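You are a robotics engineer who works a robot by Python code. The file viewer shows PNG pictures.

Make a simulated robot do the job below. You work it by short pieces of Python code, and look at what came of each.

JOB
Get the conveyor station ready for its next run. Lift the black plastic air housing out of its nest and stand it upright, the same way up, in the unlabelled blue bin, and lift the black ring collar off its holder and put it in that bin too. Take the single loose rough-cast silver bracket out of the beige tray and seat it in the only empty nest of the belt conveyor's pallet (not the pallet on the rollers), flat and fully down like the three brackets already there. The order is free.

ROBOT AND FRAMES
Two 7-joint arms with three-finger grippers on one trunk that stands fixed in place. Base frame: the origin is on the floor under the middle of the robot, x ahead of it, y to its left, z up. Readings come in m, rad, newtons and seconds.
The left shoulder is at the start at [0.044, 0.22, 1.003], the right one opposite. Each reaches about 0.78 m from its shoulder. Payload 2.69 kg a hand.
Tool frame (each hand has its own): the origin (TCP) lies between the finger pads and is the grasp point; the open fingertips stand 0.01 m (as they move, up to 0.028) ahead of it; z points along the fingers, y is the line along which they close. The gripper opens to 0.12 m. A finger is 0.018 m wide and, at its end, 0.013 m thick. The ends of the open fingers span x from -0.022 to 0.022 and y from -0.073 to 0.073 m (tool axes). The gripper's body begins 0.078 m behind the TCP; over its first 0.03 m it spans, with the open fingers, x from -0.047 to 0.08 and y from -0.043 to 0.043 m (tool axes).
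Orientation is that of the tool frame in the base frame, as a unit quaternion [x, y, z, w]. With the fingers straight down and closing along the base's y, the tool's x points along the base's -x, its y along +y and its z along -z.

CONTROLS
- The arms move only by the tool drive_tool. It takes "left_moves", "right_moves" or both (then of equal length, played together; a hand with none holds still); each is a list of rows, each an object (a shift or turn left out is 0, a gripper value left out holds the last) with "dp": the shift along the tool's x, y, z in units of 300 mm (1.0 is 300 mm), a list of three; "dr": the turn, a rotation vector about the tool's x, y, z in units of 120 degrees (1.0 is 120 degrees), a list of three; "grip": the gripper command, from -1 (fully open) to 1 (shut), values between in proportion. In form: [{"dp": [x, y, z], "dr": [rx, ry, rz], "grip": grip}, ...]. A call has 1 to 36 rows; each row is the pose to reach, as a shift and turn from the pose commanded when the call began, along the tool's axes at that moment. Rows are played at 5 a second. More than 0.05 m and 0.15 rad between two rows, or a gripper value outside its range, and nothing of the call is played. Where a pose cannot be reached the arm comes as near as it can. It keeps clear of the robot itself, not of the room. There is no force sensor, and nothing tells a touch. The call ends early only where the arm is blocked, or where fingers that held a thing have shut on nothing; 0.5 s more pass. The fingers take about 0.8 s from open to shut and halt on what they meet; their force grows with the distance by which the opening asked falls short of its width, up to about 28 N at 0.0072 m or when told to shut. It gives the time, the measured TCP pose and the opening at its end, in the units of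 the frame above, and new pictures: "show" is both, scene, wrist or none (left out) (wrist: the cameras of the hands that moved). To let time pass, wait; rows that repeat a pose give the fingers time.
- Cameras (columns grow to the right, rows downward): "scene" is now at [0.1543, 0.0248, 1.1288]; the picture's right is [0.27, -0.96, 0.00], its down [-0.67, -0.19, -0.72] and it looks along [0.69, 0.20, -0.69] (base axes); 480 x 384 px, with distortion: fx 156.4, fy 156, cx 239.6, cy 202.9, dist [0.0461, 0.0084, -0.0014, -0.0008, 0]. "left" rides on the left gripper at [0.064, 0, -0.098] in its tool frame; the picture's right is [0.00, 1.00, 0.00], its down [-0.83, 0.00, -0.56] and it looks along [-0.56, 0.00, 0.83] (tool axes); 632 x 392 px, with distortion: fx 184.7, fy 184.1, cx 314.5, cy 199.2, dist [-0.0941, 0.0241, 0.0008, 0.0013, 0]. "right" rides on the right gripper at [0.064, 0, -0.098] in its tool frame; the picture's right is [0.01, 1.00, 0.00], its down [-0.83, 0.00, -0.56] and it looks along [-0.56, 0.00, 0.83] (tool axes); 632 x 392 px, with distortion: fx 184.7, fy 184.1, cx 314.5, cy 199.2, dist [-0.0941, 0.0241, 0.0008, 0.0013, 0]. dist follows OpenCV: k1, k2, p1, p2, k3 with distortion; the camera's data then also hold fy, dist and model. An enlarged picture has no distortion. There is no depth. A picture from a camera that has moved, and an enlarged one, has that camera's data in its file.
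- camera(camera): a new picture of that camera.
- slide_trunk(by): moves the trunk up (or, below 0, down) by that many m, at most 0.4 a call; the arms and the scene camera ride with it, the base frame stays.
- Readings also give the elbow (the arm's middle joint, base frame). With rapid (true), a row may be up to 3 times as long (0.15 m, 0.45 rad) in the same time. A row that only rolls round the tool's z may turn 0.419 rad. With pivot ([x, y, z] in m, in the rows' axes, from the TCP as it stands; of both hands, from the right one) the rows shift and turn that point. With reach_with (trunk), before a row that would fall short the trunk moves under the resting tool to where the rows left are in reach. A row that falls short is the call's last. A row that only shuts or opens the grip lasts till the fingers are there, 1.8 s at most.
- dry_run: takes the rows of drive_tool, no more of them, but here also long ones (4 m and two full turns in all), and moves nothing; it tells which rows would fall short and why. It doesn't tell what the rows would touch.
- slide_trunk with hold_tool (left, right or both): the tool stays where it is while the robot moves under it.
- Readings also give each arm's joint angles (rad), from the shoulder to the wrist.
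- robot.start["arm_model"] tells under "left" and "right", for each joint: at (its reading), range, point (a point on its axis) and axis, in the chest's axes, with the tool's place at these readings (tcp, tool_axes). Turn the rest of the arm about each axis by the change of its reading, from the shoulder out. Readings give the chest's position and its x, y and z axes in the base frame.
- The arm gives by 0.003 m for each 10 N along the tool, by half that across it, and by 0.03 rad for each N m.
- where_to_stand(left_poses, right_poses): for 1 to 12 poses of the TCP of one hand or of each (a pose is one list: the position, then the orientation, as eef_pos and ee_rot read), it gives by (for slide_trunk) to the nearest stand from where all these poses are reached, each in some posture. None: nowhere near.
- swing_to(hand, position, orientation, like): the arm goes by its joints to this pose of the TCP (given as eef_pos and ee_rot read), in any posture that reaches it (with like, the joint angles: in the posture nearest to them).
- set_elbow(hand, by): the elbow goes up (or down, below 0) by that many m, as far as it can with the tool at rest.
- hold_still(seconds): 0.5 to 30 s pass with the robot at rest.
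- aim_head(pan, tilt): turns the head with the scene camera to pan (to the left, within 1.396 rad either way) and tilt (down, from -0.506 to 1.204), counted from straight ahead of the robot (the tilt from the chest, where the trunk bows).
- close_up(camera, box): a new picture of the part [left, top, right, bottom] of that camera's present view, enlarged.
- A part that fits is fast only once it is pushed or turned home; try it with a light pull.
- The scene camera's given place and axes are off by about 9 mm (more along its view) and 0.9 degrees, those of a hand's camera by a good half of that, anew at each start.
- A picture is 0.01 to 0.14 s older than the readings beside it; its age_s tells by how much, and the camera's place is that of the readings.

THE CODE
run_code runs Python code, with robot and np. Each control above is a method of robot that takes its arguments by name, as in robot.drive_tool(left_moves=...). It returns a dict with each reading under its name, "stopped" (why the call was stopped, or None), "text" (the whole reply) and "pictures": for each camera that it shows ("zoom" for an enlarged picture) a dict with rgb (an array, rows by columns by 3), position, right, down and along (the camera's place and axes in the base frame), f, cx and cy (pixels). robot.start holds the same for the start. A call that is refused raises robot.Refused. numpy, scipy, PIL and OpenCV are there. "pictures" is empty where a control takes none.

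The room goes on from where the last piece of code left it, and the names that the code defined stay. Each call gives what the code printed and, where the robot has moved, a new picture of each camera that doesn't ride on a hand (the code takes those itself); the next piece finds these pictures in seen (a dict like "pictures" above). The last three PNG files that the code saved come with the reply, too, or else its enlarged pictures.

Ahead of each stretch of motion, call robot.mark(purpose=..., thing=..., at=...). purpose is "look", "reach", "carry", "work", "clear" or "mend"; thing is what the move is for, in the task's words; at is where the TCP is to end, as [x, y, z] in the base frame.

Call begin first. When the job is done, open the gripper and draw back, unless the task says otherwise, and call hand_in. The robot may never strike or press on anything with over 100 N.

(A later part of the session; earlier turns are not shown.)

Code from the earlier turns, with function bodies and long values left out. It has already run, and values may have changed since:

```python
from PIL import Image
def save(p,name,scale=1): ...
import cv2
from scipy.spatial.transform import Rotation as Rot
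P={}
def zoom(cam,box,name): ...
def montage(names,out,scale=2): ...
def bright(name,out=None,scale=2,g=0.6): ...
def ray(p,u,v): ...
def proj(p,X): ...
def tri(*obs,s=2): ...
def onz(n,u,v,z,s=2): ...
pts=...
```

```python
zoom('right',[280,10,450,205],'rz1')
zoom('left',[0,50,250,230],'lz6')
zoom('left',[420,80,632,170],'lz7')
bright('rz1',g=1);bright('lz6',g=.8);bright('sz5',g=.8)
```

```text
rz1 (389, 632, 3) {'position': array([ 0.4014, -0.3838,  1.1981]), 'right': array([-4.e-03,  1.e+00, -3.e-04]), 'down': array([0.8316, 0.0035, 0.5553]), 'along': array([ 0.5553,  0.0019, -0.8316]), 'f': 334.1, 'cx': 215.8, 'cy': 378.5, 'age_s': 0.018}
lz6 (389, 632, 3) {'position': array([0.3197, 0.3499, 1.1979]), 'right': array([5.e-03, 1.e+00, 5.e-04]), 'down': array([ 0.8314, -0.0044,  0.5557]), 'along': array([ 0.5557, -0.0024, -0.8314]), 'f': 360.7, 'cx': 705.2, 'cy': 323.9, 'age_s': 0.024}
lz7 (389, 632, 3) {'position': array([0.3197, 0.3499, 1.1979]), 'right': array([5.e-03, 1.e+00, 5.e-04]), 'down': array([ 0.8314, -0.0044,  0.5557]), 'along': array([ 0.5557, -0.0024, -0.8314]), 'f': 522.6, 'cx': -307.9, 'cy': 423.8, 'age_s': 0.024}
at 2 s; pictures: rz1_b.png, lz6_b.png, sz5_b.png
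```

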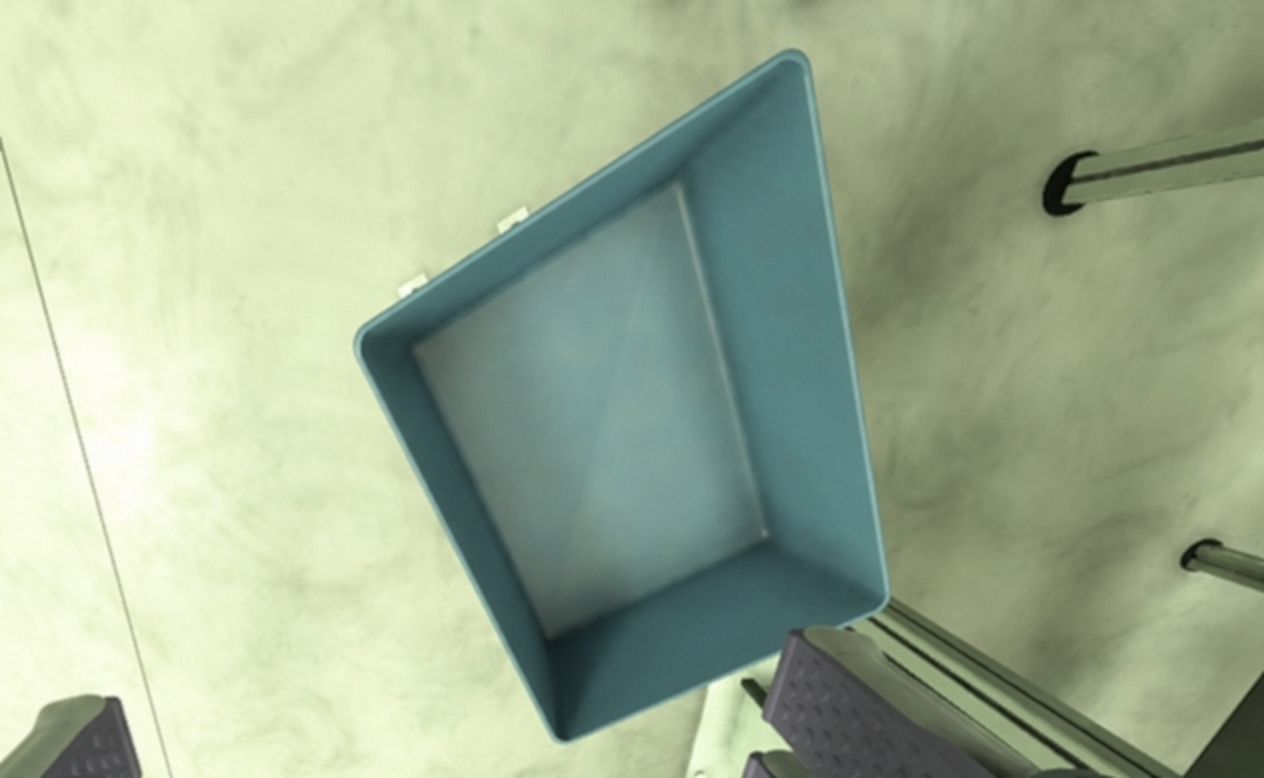

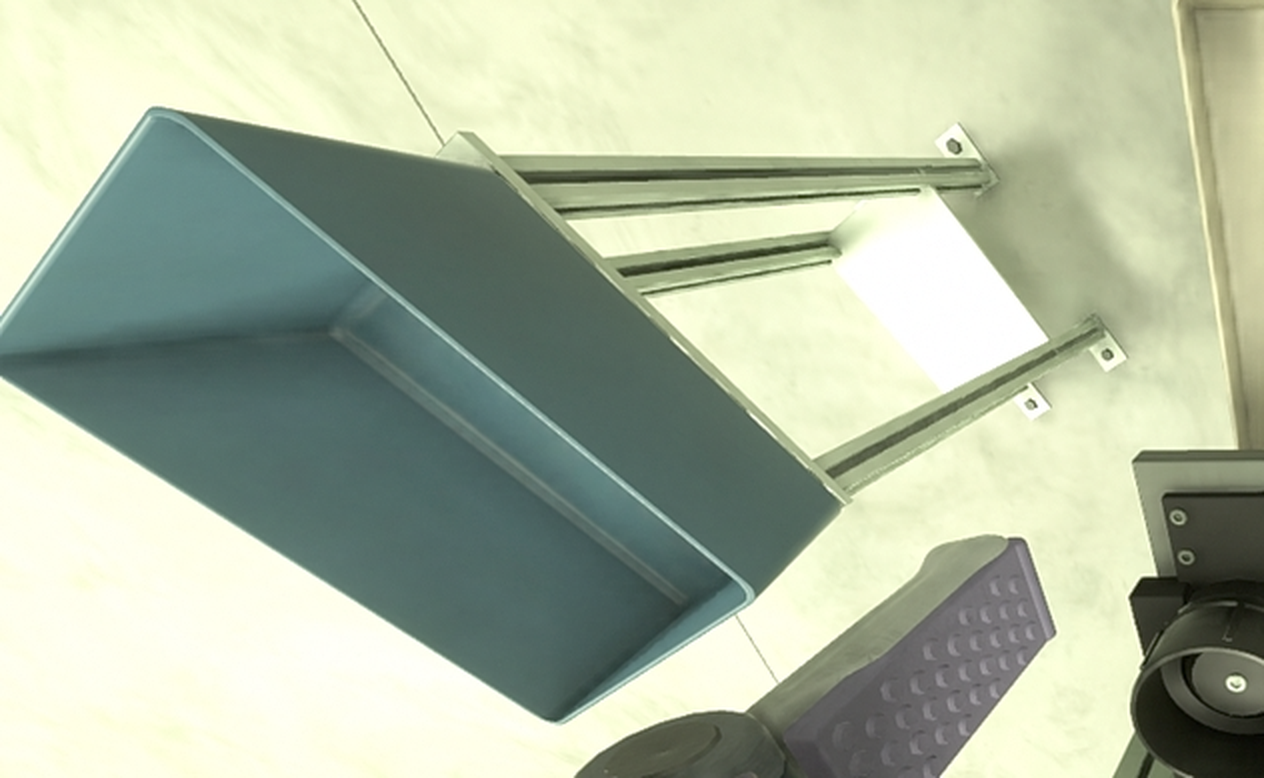

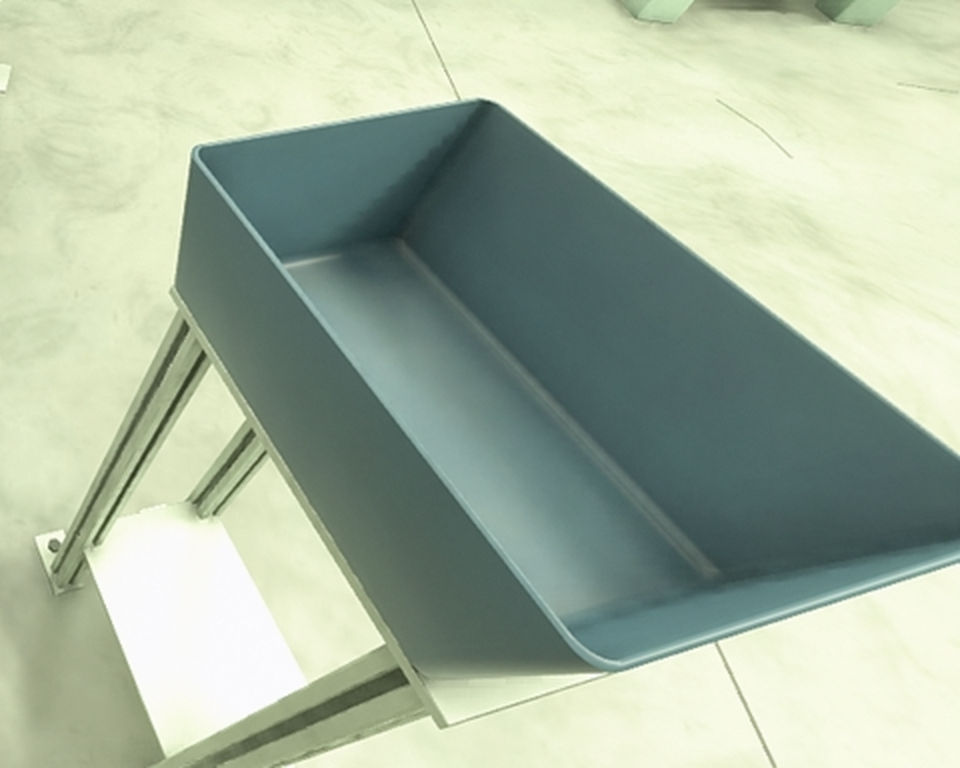

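```python
from scipy.optimize import least_squares
pts.update({
'binNL':[('rz1',797,53),('lz6',157,110),('sz5',610,667)],
'binFL':[('rz1',885,603),('lz6',751,597),('sz5',197,150)],
'binFR':[('rz1',562,740),('lz6',556,720),('sz5',484,100)],
'binNR':[('rz1',357,342),('lz6',-12,358)],
'flFR':[('rz1',549,638),('lz6',686,605),('sz5',402,240)],
'flNR':[('rz1',414,349),('lz6',332,330),('sz5',716,575)],
'brH1':[('lz5',614,217),('sz4',289,581),('s1z2',275,360)],
'brH2':[('sz4',677,183),('s1z2',630,248)],
'brS':[('lz5',654,447),('sz4',449,363),('s1z2',421,281)],
'trayNR':[('lz5',335,49),('s1z2',320,628)],
'trayNL':[('lz5',917,46),('s1z2',52,219)],
'trayFL':[('lz5',825,736),('s1z2',532,92)],
'plateNL':[('lz3',974,20),('sz4',491,84),('s1z2',579,129)],
'plateNR':[('lz3',372,26),('sz4',938,161),('s1z2',940,398),('sz3',503,732)],
'boltfl':[('lz6',1107,354),('sz5',54,545)],
})
pts['scrA']+= [('sz4',899,67),('s1z2',942,300)]
pts['scrB']+= [('sz4',748,43),('s1z2',804,207)]
def camof(n): return {'s':0,'l':1,'r':2}[n[0]]
CAL=np.zeros((3,6))
def corr(n,cal=None):
    cal=CAL if cal is None else cal
    p=dict(P[n]); c=cal[camof(n)]
    R=np.stack([p['right'],p['down'],p['along']],1)
    U,_,Vt=np.linalg.svd(R);R=U@Vt
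    p['position']=np.array(p['position'])+R@c[:3]
    R2=R@Rot.from_rotvec(c[3:]).as_matrix()
    p['right'],p['down'],p['along']=R2.T
    return p
def tri(*obs,s=2):
    A=np.zeros((3,3));b=np.zeros(3);R=[]
    for n,u,v in obs:
        o,d=ray(corr(n),(u+.5)/s-.5,(v+.5)/s-.5);M=np.eye(3)-np.outer(d,d);A+=M;b+=M@o;R.append((o,M))
    X=np.linalg.solve(A,b)
    return X.round(4),[round(float(np.linalg.norm(M@(X-o))),4) for o,M in R]
def onz(n,u,v,z,s=2,ax=2):
    o,d=ray(corr(n),(u+.5)/s-.5,(v+.5)/s-.5); return (o+d*(z-o[ax])/d[ax]).round(4)
sig={'binNL':4,'binFL':4,'binFR':4,'binNR':8,'flFR':5,'flNR':5,'trayNR':3,'trayNL':3,'trayFL':3,'pin':3}
extra=[lambda X:[(X['boltfl'][2]-0.01)/0.005]]
def BA(verbose=True):
    global CAL,XP
    keys=[k for k in pts if len(pts[k])>1]
    x0=np.r_[CAL.ravel(),np.concatenate([tri(*pts[k])[0] for k in keys])]
    names=sorted({o[0] for k in keys for o in pts[k]})
    by={n:[(i,o[1],o[2],sig.get(k,1.5)) for i,k in enumerate(keys) for o in pts[k] if o[0]==n] for n in names}
    by={n:np.array(v) for n,v in by.items()}
    pri=np.array([[.005,.005,.008]+[.01]*3,[.003,.003,.005]+[.006]*3,[.003,.003,.005]+[.006]*3])
    def f(x):
        cal=x[:18].reshape(3,6);X=x[18:].reshape(-1,3);r=[(cal/pri).ravel()]
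        for n in names:
            b=by[n];uv=(proj(corr(n,cal),X[b[:,0].astype(int)])+.5)*2-.5
            r.append(((uv-b[:,1:3])/b[:,3:4]).ravel())
        D=dict(zip(keys,X))
        for e in extra: r.append(np.array(e(D)))
        return np.concatenate(r)
    s=least_squares(f,x0,x_scale=0.01,loss='soft_l1',f_scale=2)
    CAL=s.x[:18].reshape(3,6);XP=dict(zip(keys,s.x[18:].reshape(-1,3)))
    cov=np.linalg.inv(s.jac.T@s.jac);sd=np.sqrt(np.diag(cov))
    print('cost',s.cost,len(s.fun));print(CAL.round(4));print(sd[:18].reshape(3,6).round(4))
    if verbose:
        for i,k in enumerate(keys): print(k,*tri(*pts[k]),sd[18+3*i:21+3*i].round(4))
BA()
```

```text
cost 14.668688223494653 171
[[ 0.0034  0.0021  0.0199 -0.0006 -0.0036  0.0048]
 [-0.0009  0.0013  0.0061 -0.0047  0.0056 -0.002 ]
 [-0.001   0.0006 -0.0027 -0.0017 -0.0001 -0.0007]]
[[0.0009 0.0024 0.0021 0.002  0.0032 0.0025]
 [0.0026 0.0024 0.0028 0.0026 0.0035 0.0032]
 [0.0026 0.0026 0.0034 0.0051 0.0053 0.0051]]
scrA [0.4624 0.241  0.8785] [0.0001, 0.0001, 0.0001, 0.0001, 0.0003] [0.0023 0.0022 0.0036]
scrB [0.4622 0.2872 0.8783] [0.0003, 0.0001, 0.0002, 0.0001, 0.0003] [0.0024 0.0024 0.0036]
scrC [0.4835 0.2413 0.8782] [0.0001, 0.0002, 0.0002] [0.0024 0.0022 0.0036]
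scrD [0.4832 0.2872 0.8782] [0.0, 0.0001, 0.0001] [0.0025 0.0024 0.0036]
ring [0.6429 0.4089 1.0151] [0.0, 0.0001, 0.0001] [0.0035 0.0032 0.0034]
bolt [0.5751 0.3741 0.8722] [0.0004, 0.0002, 0.0004] [0.0031 0.003  0.0037]
scrE [0.542  0.4549 0.8699] [0.0002, 0.0002, 0.0001] [0.0031 0.0032 0.0037]
scrF [0.663  0.2271 0.8923] [0.0001, 0.0001, 0.0001] [0.0034 0.0027 0.0037]
scrG [0.6964 0.2292 0.8938] [0.0001, 0.0003, 0.0002] [0.0035 0.0029 0.0037]
scrH [0.5428 0.3204 0.8688] [0.0001, 0.0001] [0.0029 0.0027 0.0038]
pin [0.7054 0.3742 1.0128] [0.0003, 0.0003, 0.0004] [0.0042 0.0034 0.0035]
binNL [ 0.3044 -0.224   0.7796] [0.0007, 0.0004, 0.001] [0.002  0.0025 0.0039]
binFL [ 0.5613 -0.0851  0.7778] [0.0016, 0.0013, 0.0004] [0.0033 0.0027 0.0043]
binFR [ 0.6694 -0.2853  0.7764] [0.0013, 0.0008, 0.002] [0.0044 0.0036 0.0046]
binNR [ 0.4141 -0.4258  0.7756] [0.001, 0.001] [0.0036 0.0055 0.0058]
flFR [ 0.6431 -0.2807  0.6504] [0.0016, 0.0016, 0.0017] [0.005  0.0044 0.0063]
flNR [ 0.4224 -0.3977  0.6514] [0.001, 0.0013, 0.0007] [0.0032 0.0043 0.0056]
brH1 [0.3128 0.3491 0.8034] [0.0003, 0.0001, 0.0003] [0.0018 0.0024 0.0039]
brH2 [0.4774 0.3477 0.8039] [0.0001, 0.0001] [0.0036 0.0034 0.0045]
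brS [0.3898 0.3653 0.8013] [0.0002, 0.0002, 0.0002] [0.0022 0.0026 0.0039]
trayNR [0.2682 0.2559 0.8032] [0.0008, 0.0008] [0.0015 0.0019 0.004 ]
trayNL [0.2673 0.4492 0.8051] [0.0003, 0.0003] [0.0021 0.0031 0.0044]
trayFL [0.5231 0.4536 0.8005] [0.0001, 0.0001] [0.0038 0.0037 0.0049]
plateNL [0.4391 0.3585 0.867 ] [0.0004, 0.0001, 0.0005] [0.0024 0.0026 0.0037]
plateNR [0.4403 0.2209 0.8666] [0.0002, 0.0005, 0.0001, 0.0005] [0.0021 0.0021 0.0036]
boltfl [ 0.5701 -0.114   0.0185] [0.0001, 0.0001] [0.0034 0.0033 0.0049]
at 2 s; pictures: none, as the robot has not moved
```

```python
def fitcirc(obs,x0):
    def f(x):
        return [np.linalg.norm(onz_(n,u,v,x[2])[:2]-x[:2])-x[3] for n,u,v in obs]
    s=least_squares(f,x0);return s.x.round(4),np.round(s.fun,4)
def onz_(n,u,v,z,s=2,ax=2):
    o,d=ray(corr(n),(u+.5)/s-.5,(v+.5)/s-.5); return (o+d*(z-o[ax])/d[ax])
obs=[('lz3',367,525),('lz3',742,560),('lz3',535,404),('lz3',585,688),('sz3',271,215),('sz3',653,175),('sz3',480,120),('sz3',430,271),('s1z1',441,443),('s1z1',761,520),('s1z1',520,415),('s1z1',680,548)]
print('collar top',fitcirc(obs,[.53,.26,.95,.04]))
obs=[('lz3',565,311),('lz3',700,362),('sz3',470,436),('sz3',340,408),('sz3',620,402),('s1z1',620,640),('s1z1',460,597)]
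print('collar flange',fitcirc(obs,[.53,.26,.91,.04]))
print('rib top',tri(('lz3',568,385),('sz3',342,290),('s1z1',477,501)))
print('rib top2',tri(('lz3',390,443),('sz3',546,282),('s1z1',646,560)))
print('rib bot',tri(('lz3',593,316),('sz3',374,415),('s1z1',445,573)))
for z in (0.89,0.9,0.91,0.92): print('post screw',onz('lz3',581,477,z))
print('bar corner',tri(('lz3',366,300),('sz3',641,504),('s1z1',608,716)))
# housing
for y in (0.352,):
    for n,u,v in [('sz2',450,130),('sz2',678,350),('sz2',680,490),('sz2',418,400),('s1z1',648,130),('s1z1',700,310),('s1z1',480,320),('s1z1',420,450),('s1z1',640,400)]:
        print(n,u,v,onz(n,u,v,y,ax=1))
for u,v in [(459,640),(805,640),(480,677),(780,677),(745,682)]: print(u,v,onz('lz4',u,v,1.015))
for u,v in [(455,400),(780,380)]: print(u,v,onz('lz4',u,v,0.96))
for u,v in [(455,150),(740,150),(448,140),(750,140),(448,108),(750,106)]: print(u,v,onz('lz4',u,v,0.872))
print('spout',tri(('sz2',600,435),('s1z1',613,355)), onz('lz4',403,430,0.93))
print('nest near-left block',tri(('lz4',690,140),('sz2',262,657),('s1z1',229,399)))
print('far block',tri(('sz2',735,475),('s1z1',662,398)))
print('bump',tri(('lz4',617,535),('sz2',302,222),('s1z1',473,163)),tri(('lz4',600,425),('sz2',301,326),('s1z1',427,226)))
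```

```text
collar top (array([0.5368, 0.2644, 0.9393, 0.0418]), array([-0.0003, -0.0001, -0.0005, -0.0006,  0.0004,  0.0007,  0.0008,
       -0.001 ,  0.001 , -0.0004, -0.0009,  0.001 ]))
collar flange (array([0.5361, 0.2645, 0.8998, 0.0398]), array([ 0.    , -0.0006, -0.0009,  0.0007,  0.001 , -0.0008,  0.0007]))
rib top (array([0.4943, 0.272 , 0.9342]), [0.0001, 0.0001, 0.0001])
rib top2 (array([0.5092, 0.2311, 0.9341]), [0.0001, 0.0002, 0.0003])
rib bot (array([0.4944, 0.2713, 0.9051]), [0.0004, 0.0011, 0.0014])
post screw [0.5515 0.2583 0.89  ]
post screw [0.544  0.2613 0.9   ]
post screw [0.5365 0.2642 0.91  ]
post screw [0.5291 0.2672 0.92  ]
bar corner (array([0.5004, 0.2131, 0.8874]), [0.0001, 0.0003, 0.0002])
sz2 450 130 [0.6542 0.352  1.0187]
sz2 678 350 [0.7733 0.352  0.9257]
sz2 680 490 [0.7561 0.352  0.8779]
sz2 418 400 [0.6047 0.352  0.9575]
s1z1 648 130 [0.6515 0.352  1.0191]
s1z1 700 310 [0.7741 0.352  0.9243]
s1z1 480 320 [0.6053 0.352  0.9474]
s1z1 420 450 [0.6098 0.352  0.8838]
s1z1 640 400 [0.7709 0.352  0.8769]
459 640 [0.6498 0.3496 1.015 ]
805 640 [0.6505 0.4459 1.015 ]
480 677 [0.6695 0.3556 1.015 ]
780 677 [0.6701 0.4419 1.015 ]
745 682 [0.6728 0.4322 1.015 ]
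455 400 [0.6167 0.3486 0.96  ]
780 380 [0.6081 0.4451 0.96  ]
455 150 [0.5928 0.3488 0.872 ]
740 150 [0.5932 0.4488 0.872 ]
448 140 [0.5883 0.3464 0.872 ]
750 140 [0.5887 0.4517 0.872 ]
448 108 [0.5742 0.3464 0.872 ]
750 106 [0.5737 0.4497 0.872 ]
spout (array([0.6688, 0.3306, 0.9292]), [0.0004, 0.0004]) [0.6701 0.3306 0.93  ]
nest near-left block (array([0.5869, 0.4303, 0.8743]), [0.0002, 0.0008, 0.001])
far block (array([0.8457, 0.372 , 0.8524]), [0.0008, 0.0008])
bump (array([0.628 , 0.3937, 0.9977]), [0.0004, 0.0003, 0.0002]) (array([0.61  , 0.3903, 0.9742]), [0.0001, 0.0002, 0.0002])
at 2 s; pictures: none, as the robot has not moved
```

```python
R0=Rot.from_quat([0,1,0,0])
def ori(head,tilt,roll=0):
    return Rot.from_euler('z',head,degrees=True)*Rot.from_euler('y',-tilt,degrees=True)*R0*Rot.from_euler('z',roll,degrees=True)
def pose(p,R): return [float(a) for a in p]+[float(a) for a in R.as_quat()]
print(ori(0,30).as_matrix().round(2))
for t in (0,10,20,25,30,35,40,45):
    r=robot.where_to_stand(left_poses=[pose([.665,.3975,.985],ori(0,t)),pose([.665,.3975,1.01],ori(0,t))])
    r2=robot.where_to_stand(left_poses=[pose([.535,-.215,.767],ori(-61.6,t))])
    r3=robot.where_to_stand(left_poses=[pose([.43,-.27,.767],ori(-61.6,t))])
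    r4=robot.where_to_stand(left_poses=[pose([.47,-.215,.767],ori(28,t))])
    print(t,r['text'],'|',r2['text'],'|',r3['text'],'|',r4['text'])
```

```text
[[-0.87  0.    0.5 ]
 [ 0.    1.    0.  ]
 [-0.5   0.   -0.87]]
0 by: None | by: None | by: None | by: None
10 by: None | by: None | by: None | by: None
20 by: None | by: None | by: None | by: None
25 by: None | by: None | by: None | by: None
30 by: None | by: None | by: 0.0 | by: None
35 by: None | by: -0.1 | by: -0.1 | by: None
40 by: None | by: -0.1 | by: -0.1 | by: None
45 by: 0.0 | by: -0.1 | by: -0.1 | by: None
at 2 s; pictures: scene
```

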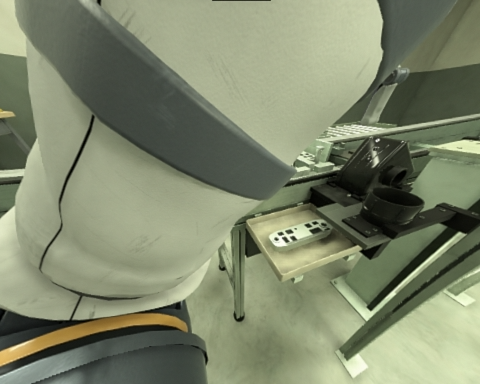

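```python
for t in (35,40,45,50,55,60):
    out=[]
    for h in (40,50,60,70):
        r=robot.where_to_stand(right_poses=[pose([.5365,.2644,.925],ori(h,t)),pose([.5365,.2644,.96],ori(h,t))])
        out.append(r['text'])
    print(t,out)
for t in (33,36,39,42,45):
    r=robot.where_to_stand(left_poses=[pose([.653,.3975,.985],ori(0,t)),pose([.653,.3975,1.01],ori(0,t))])
    r3=robot.where_to_stand(left_poses=[pose([.438,-.248,.767],ori(-61.6,t)),pose([.438,-.248,.92],ori(-61.6,t))])
    print(t,r['text'],r3['text'])
bright('lz7',g=1.3)
zoom('left',[420,0,632,90],'lz8');bright('lz8',g=1.3)
bright('sz1',g=.8)
```

```text
35 ['by: None', 'by: None', 'by: None', 'by: None']
40 ['by: None', 'by: None', 'by: None', 'by: None']
45 ['by: None', 'by: None', 'by: None', 'by: None']
50 ['by: None', 'by: None', 'by: None', 'by: None']
55 ['by: -0.1', 'by: -0.1', 'by: 0.0', 'by: None']
60 ['by: -0.1', 'by: -0.1', 'by: 0.0', 'by: 0.0']
33 by: None by: 0.0
36 by: None by: -0.1
39 by: 0.0 by: -0.1
42 by: 0.0 by: -0.1
45 by: 0.0 by: -0.1
lz8 (389, 632, 3) {'position': array([0.3197, 0.3499, 1.1979]), 'right': array([5.e-03, 1.e+00, 5.e-04]), 'down': array([ 0.8314, -0.0044,  0.5557]), 'along': array([ 0.5557, -0.0024, -0.8314]), 'f': 543.3, 'cx': -328.7, 'cy': 685.6, 'age_s': 0.024}
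at 2 s; pictures: scene, lz8.png, lz8_b.png, sz1_b.png
```

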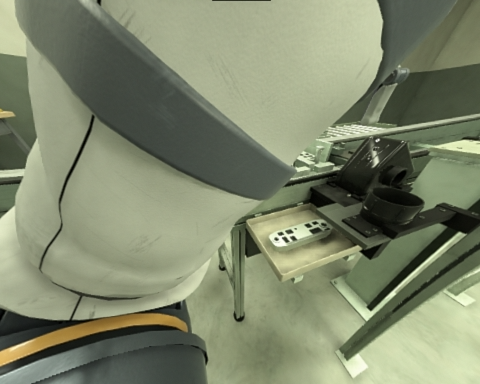

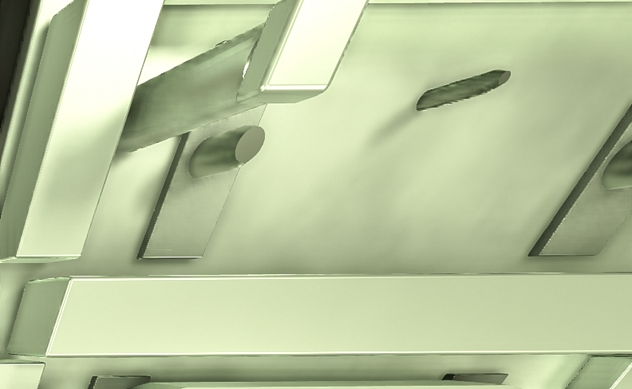

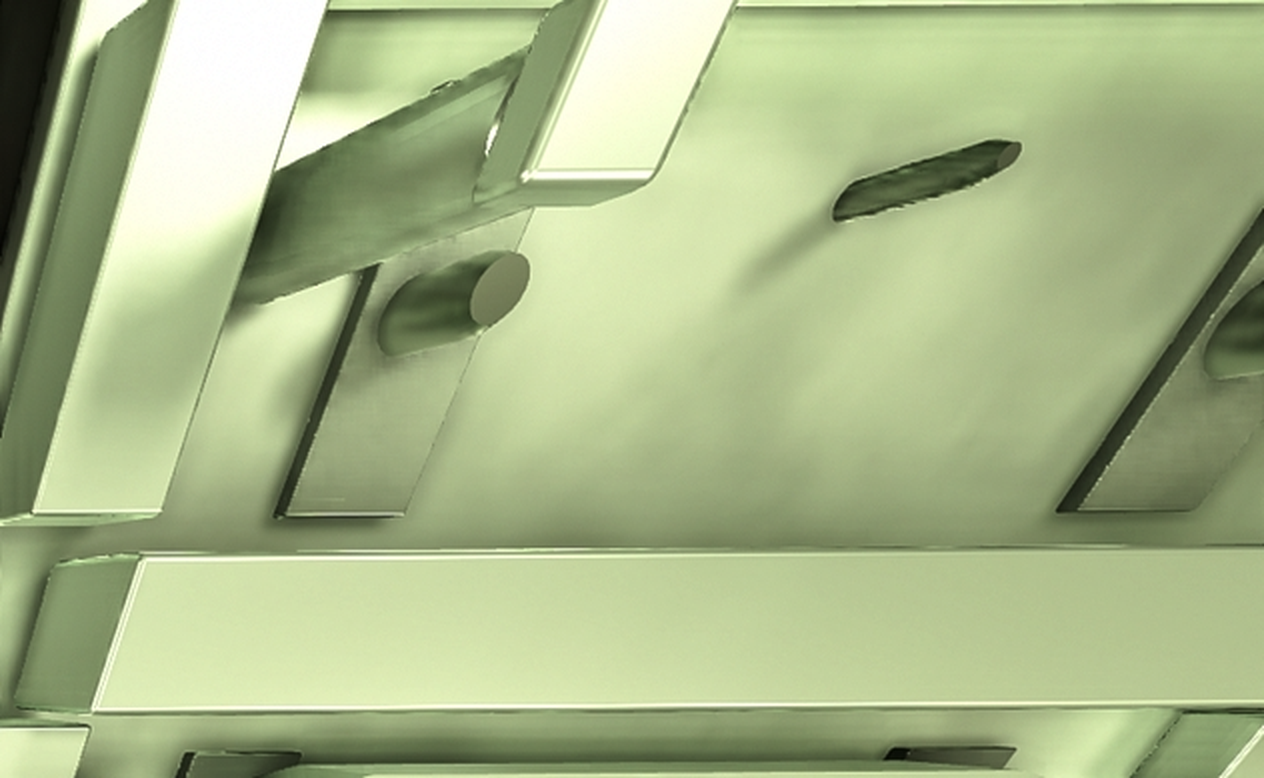

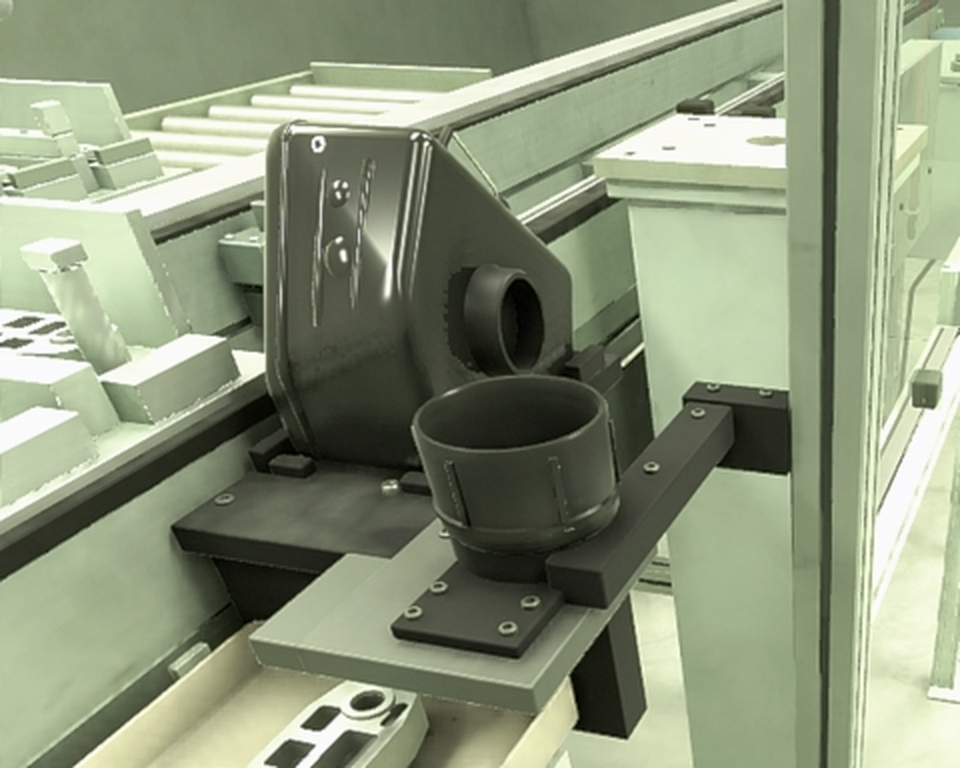

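```python
BC=np.array([0.4873,-0.255]);U=np.array([0.879,0.477]);V=np.array([-0.477,0.879])
def binp(u,v,z): return np.r_[BC+u*U+v*V,z]
for u in (-.07,0,.06):
  for v in (.04,0.,-.04):
    out=[]
    for t in (0,10,15,20,25,30,35,40):
        r=robot.where_to_stand(left_poses=[pose(binp(u,v,.69),ori(-61.6,t,180))])
        out.append(r['text'][4:])
    print(u,v,out)
for t in (40,50,55):
    print(t,robot.where_to_stand(right_poses=[pose(binp(.07,0.03,.69),ori(45,t))])['text'])
# fence post
print(onz('sz1',790,400,.89),onz('sz1',866,400,.89))
print(onz('s0',600,650,0.01,s=2.5),onz('s0',617,650,0.01,s=2.5))
for z in (.9,.92,.94): print(z,onz('lz8',500,288,z),onz('lz8',1008,154,z),onz('lz8',280,517,z),onz('lz8',1060,510,z))
bright('lz7',g=1.3)
```

```text
-0.07 0.04 ['None', 'None', 'None', 'None', '-0.2', '-0.2', '-0.2', '-0.1']
-0.07 0.0 ['None', 'None', 'None', 'None', 'None', 'None', '-0.2', '-0.2']
-0.07 -0.04 ['None', 'None', 'None', 'None', 'None', 'None', 'None', 'None']
0 0.04 ['None', 'None', 'None', '-0.2', '-0.2', '-0.2', '-0.2', '-0.2']
0 0.0 ['None', 'None', 'None', 'None', 'None', '-0.2', '-0.2', '-0.2']
0 -0.04 ['None', 'None', 'None', 'None', 'None', 'None', 'None', 'None']
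0.06 0.04 ['None', 'None', 'None', 'None', '-0.2', '-0.2', '-0.2', '-0.2']
0.06 0.0 ['None', 'None', 'None', 'None', 'None', 'None', '-0.2', '-0.2']
0.06 -0.04 ['None', 'None', 'None', 'None', 'None', 'None', 'None', 'None']
40 by: 0.0
50 by: 0.0
55 by: 0.0
[0.698  0.1835 0.89  ] [0.7092 0.141  0.89  ]
[0.6878 0.1771 0.01  ] [0.7012 0.129  0.01  ]
0.9 [0.2676 0.5763 0.9   ] [0.2495 0.6605 0.9   ] [0.3028 0.5502 0.9   ] [0.3017 0.7165 0.9   ]
0.92 [0.2714 0.5608 0.92  ] [0.2546 0.6393 0.92  ] [0.3043 0.5365 0.92  ] [0.3032 0.6915 0.92  ]
0.94 [0.2753 0.5453 0.94  ] [0.2597 0.618  0.94  ] [0.3057 0.5228 0.94  ] [0.3047 0.6665 0.94  ]
at 2 s; pictures: scene, lz7_b.png
```

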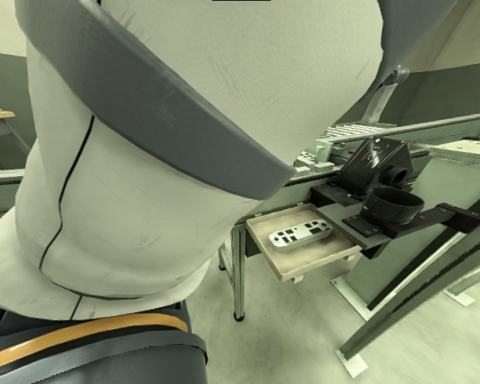

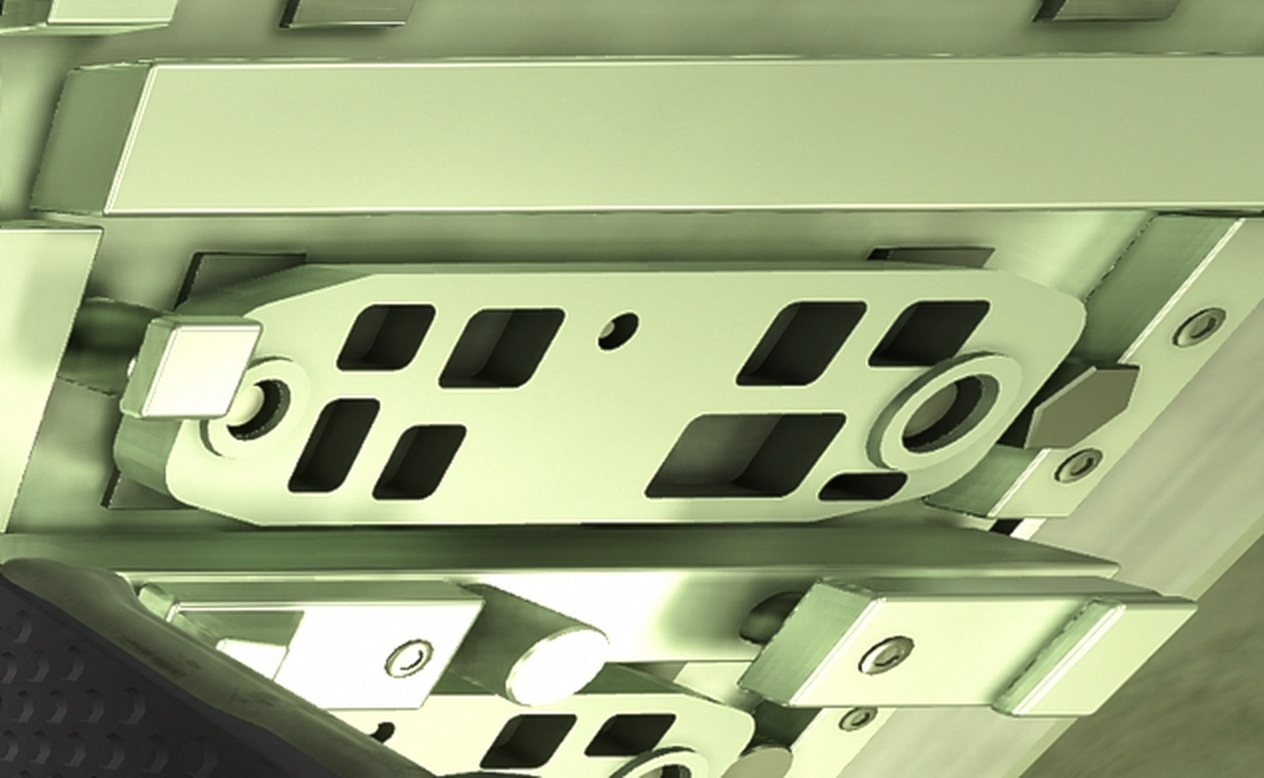

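```python
from scipy.interpolate import PchipInterpolator
last=dict(robot.camera(camera='scene'))
ST={k:v for k,v in robot.start.items() if k not in('pictures','text')}
CMD={h:(np.array(ST[h+'_eef_pos']),Rot.from_quat(ST[h+'_ee_rot'])) for h in('left','right')}
GR={'left':-1.,'right':-1.}
def g_of(w): return float(np.clip(1-2*w/0.12,-1,1))
def plan(h,wps,step=0.04,astep=0.12,ease=True,start=None):
    p0,Ra=start or CMD[h]
    ps=[p0]+[np.array(w[0],float) for w in wps]; Rs=[Ra]+[w[1] for w in wps]
    gs=[GR[h]]
    for w in wps: gs.append(w[2] if len(w)>2 and w[2] is not None else gs[-1])
    sl=[w[3] if len(w)>3 else 1 for w in wps]
    d=[max(np.linalg.norm(ps[i+1]-ps[i])/step,(Rs[i].inv()*Rs[i+1]).magnitude()/astep,1e-3)*sl[i] for i in range(len(wps))]
    t=np.r_[0,np.cumsum(d)]
    rv=np.array([(Ra.inv()*R).as_rotvec() for R in Rs])
    f=PchipInterpolator(t,np.c_[np.array(ps),rv,gs])
    T=t[-1]
    for n in range(max(1,int(np.ceil(T))),80):
        w=np.ones(n)
        if ease and n>=3:
            w[0]=w[-1]=.45
            if n>=6: w[1]=w[-2]=.8
        if w.sum()<T-1e-6: continue
        Y=f(np.cumsum(w)/w.sum()*T)
        PP=np.vstack([p0,Y[:,:3]]);RR=Rot.from_rotvec(np.vstack([[0,0,0],Y[:,3:6]]))
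        if np.linalg.norm(np.diff(PP,axis=0),axis=1).max()<0.049 and (RR[:-1].inv()*RR[1:]).magnitude().max()<0.147: break
    rows=[{'dp':(Ra.inv().apply(y[:3]-p0)/0.3).tolist(),'dr':(y[3:6]/np.radians(120)).tolist(),'grip':float(np.clip(y[6],-1,1))} for y in Y]
    return rows,(ps[-1],Rs[-1]),gs[-1],Y
def dry(h,wps,**k):
    rows,_,_,Y=plan(h,wps,**k);print(len(rows),'rows');print(robot.dry_run(**{h+'_moves':rows})['text']);return Y
def report(r,h):
    ST.update({k:v for k,v in r.items() if k not in('pictures','text')})
    p=np.array(r[h+'_eef_pos']);R=Rot.from_quat(r[h+'_ee_rot'])
    print('t',r['time_s'],'stopped',r['stopped'],'pos',p,'err',(p-CMD[h][0]).round(4),'roterr',np.degrees((R*CMD[h][1].inv()).as_rotvec()).round(2),'open',r[h+'_opening'],'elbow',r[h+'_elbow'],'q',r[h+'_joint angles'],'chest',r['chest position'])
def go(h,wps,**k):
    rows,end,g,Y=plan(h,wps,**k)
    r=robot.drive_tool(**{h+'_moves':rows}); CMD[h]=end;GR[h]=g
    report(r,h)
    if r['stopped']: print(r['text'])
    return r
def grip(h,g):
    r=robot.drive_tool(**{h+'_moves':[{'grip':g}]});GR[h]=g;report(r,h);return r
COL=np.array([.5365,.2644,.924]);Rc=ori(58,55);zc=Rc.apply([0,0,1])
wp=[([.48,-.08,1.04],ori(35,35)),(COL-.14*zc+[0,0,-.005],Rc),(COL-.075*zc,Rc)]
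Y=dry('right',wp+[(COL,Rc),(COL+[0,0,.04],Rc)]);print(Y[:,:3].round(3))
```

```text
20 rows
every row is in reach
[[ 0.467 -0.366  1.096]
 [ 0.469 -0.335  1.089]
 [ 0.472 -0.296  1.081]
 [ 0.474 -0.257  1.074]
 [ 0.477 -0.218  1.066]
 [ 0.478 -0.179  1.058]
 [ 0.479 -0.14   1.051]
 [ 0.48  -0.1    1.044]
 [ 0.48  -0.061  1.037]
 [ 0.479 -0.02   1.031]
 [ 0.479  0.022  1.026]
 [ 0.478  0.063  1.021]
 [ 0.477  0.103  1.015]
 [ 0.476  0.14   1.007]
 [ 0.477  0.173  0.997]
 [ 0.496  0.202  0.975]
 [ 0.517  0.234  0.95 ]
 [ 0.535  0.263  0.925]
 [ 0.536  0.264  0.939]
 [ 0.536  0.264  0.964]]
at 2 s; pictures: scene
```

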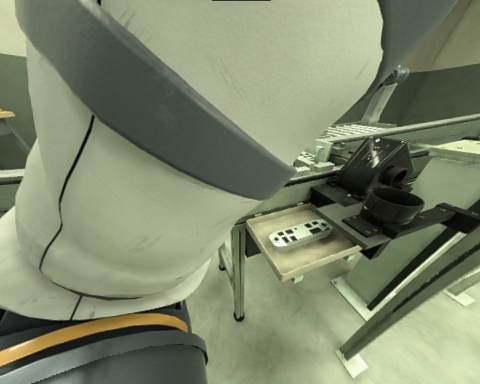

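```python
robot.mark(purpose='reach',thing='black ring collar',at=COL.tolist())
robot.aim_head(pan=0.1,tilt=0.65)
r=go('right',wp)
def shot(cam,name,scale=2):
    p=robot.camera(camera=cam)['pictures'][cam];P[name]=p;save(p,name+'.png',scale);return p
shot('scene','s2',2.5);shot('right','r1');shot('left','l1')
```

```text
t 9.4 stopped None pos [0.5054 0.2119 0.9663] err [ 0.0015 -0.0004 -0.0007] roterr [-0.   -0.07  0.13] open 0.12 elbow [0.3167, -0.193, 1.1047] q [2.351, 0.005, 1.386, 1.375, -1.618, -0.588, 0.565] chest [0.0249, -0.0004, 1.0102]
at 9 s; pictures: scene, s2.png, r1.png, l1.png
```

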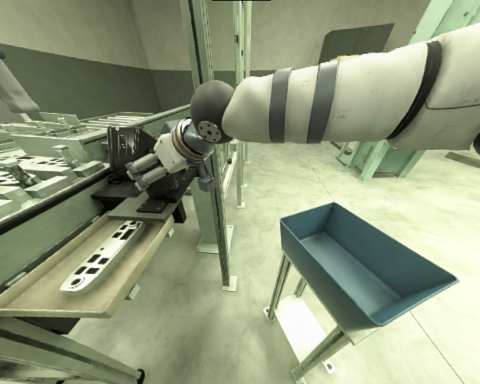

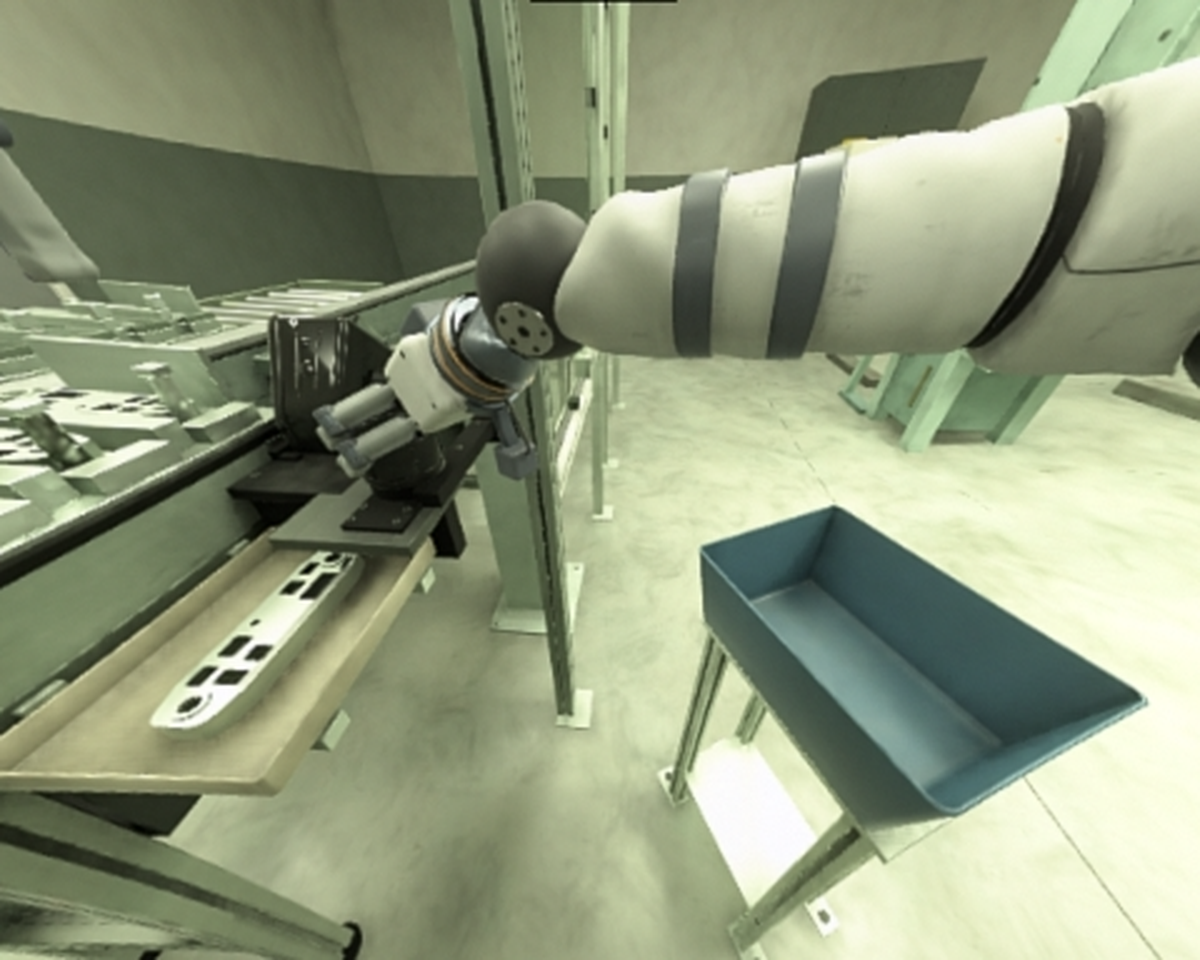

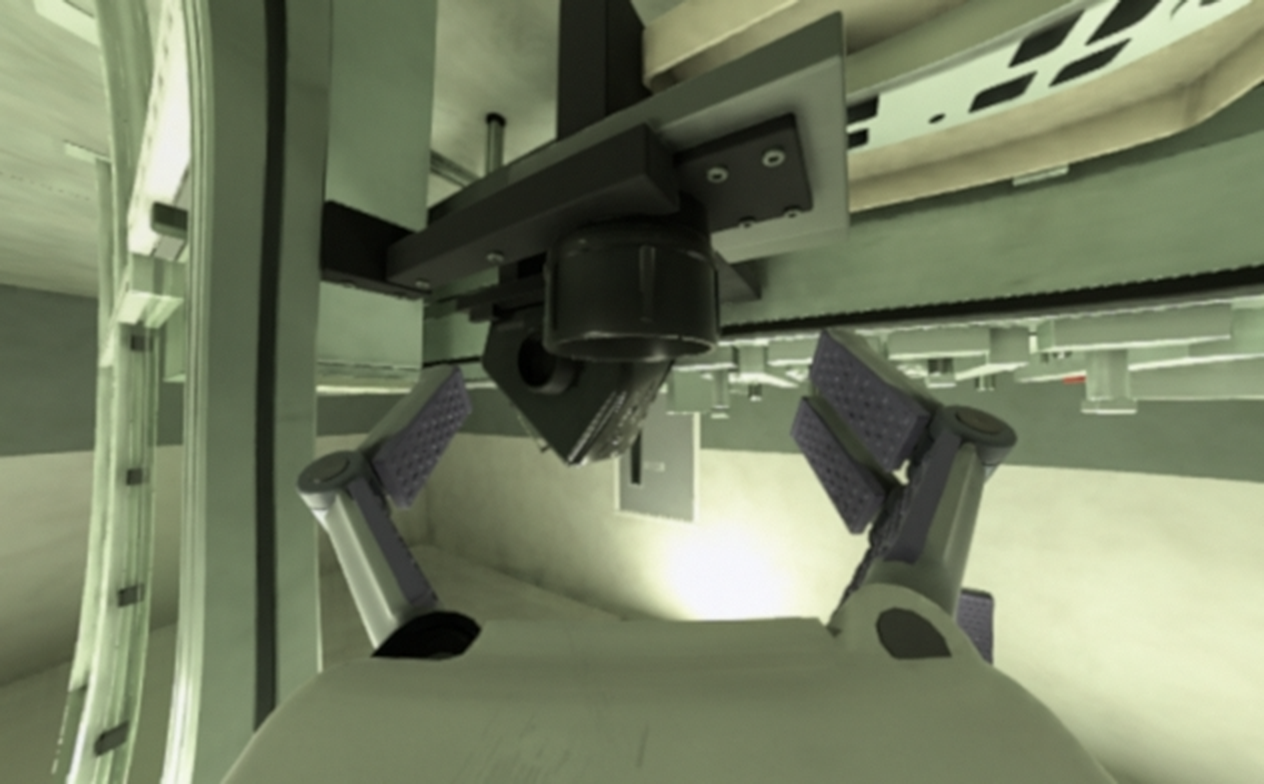

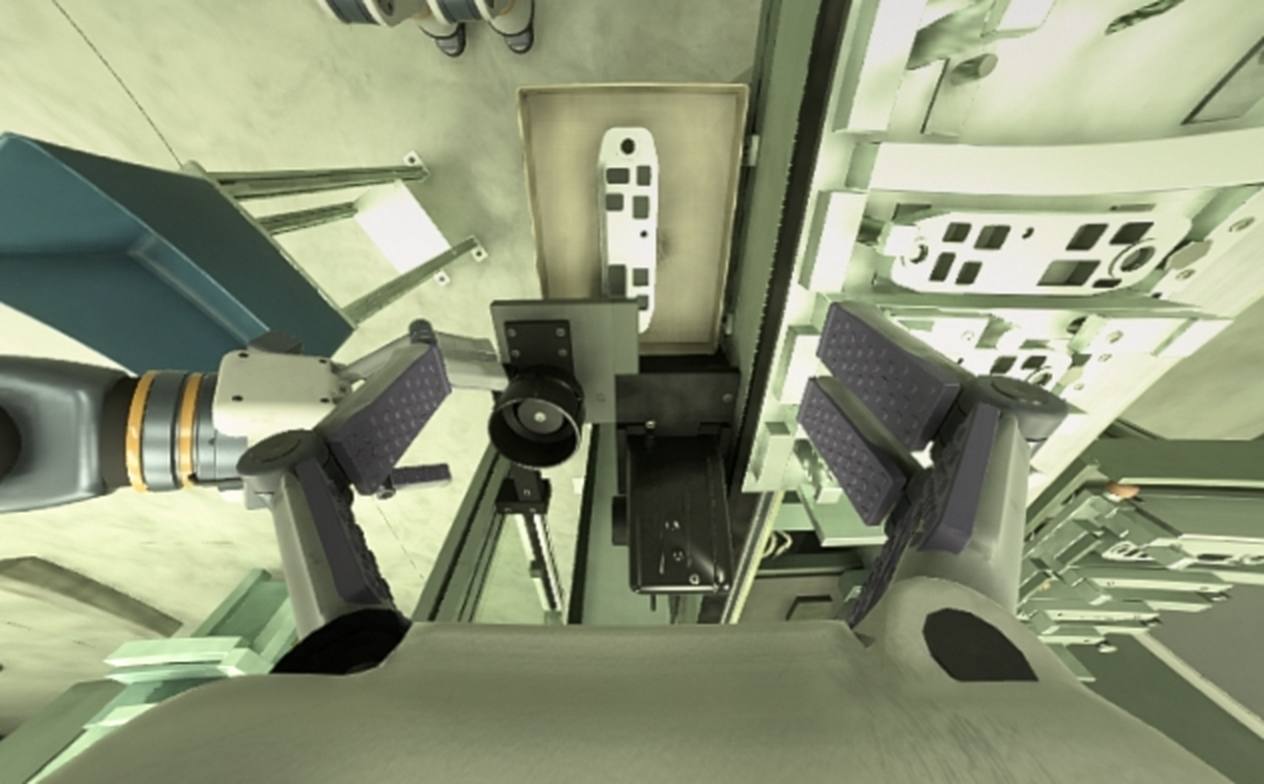

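```python
def zoom(cam,box,name,g=None):
    r=robot.close_up(camera=cam,box=box); p=r['pictures']['zoom']; p['state']={k:v for k,v in ST.items() if k!='arm_model'}; P[name]=p
    if g: bright(name,g=g)
    return p
zoom('right',[225,40,425,240],'r1z1',.6)
zoom('scene',[115,70,245,200],'s2z1',.8)
zoom('scene',[0,115,110,200],'s2z2',1.2)
```

```text
at 9 s; pictures: r1z1_b.png, s2z1_b.png, s2z2_b.png
```

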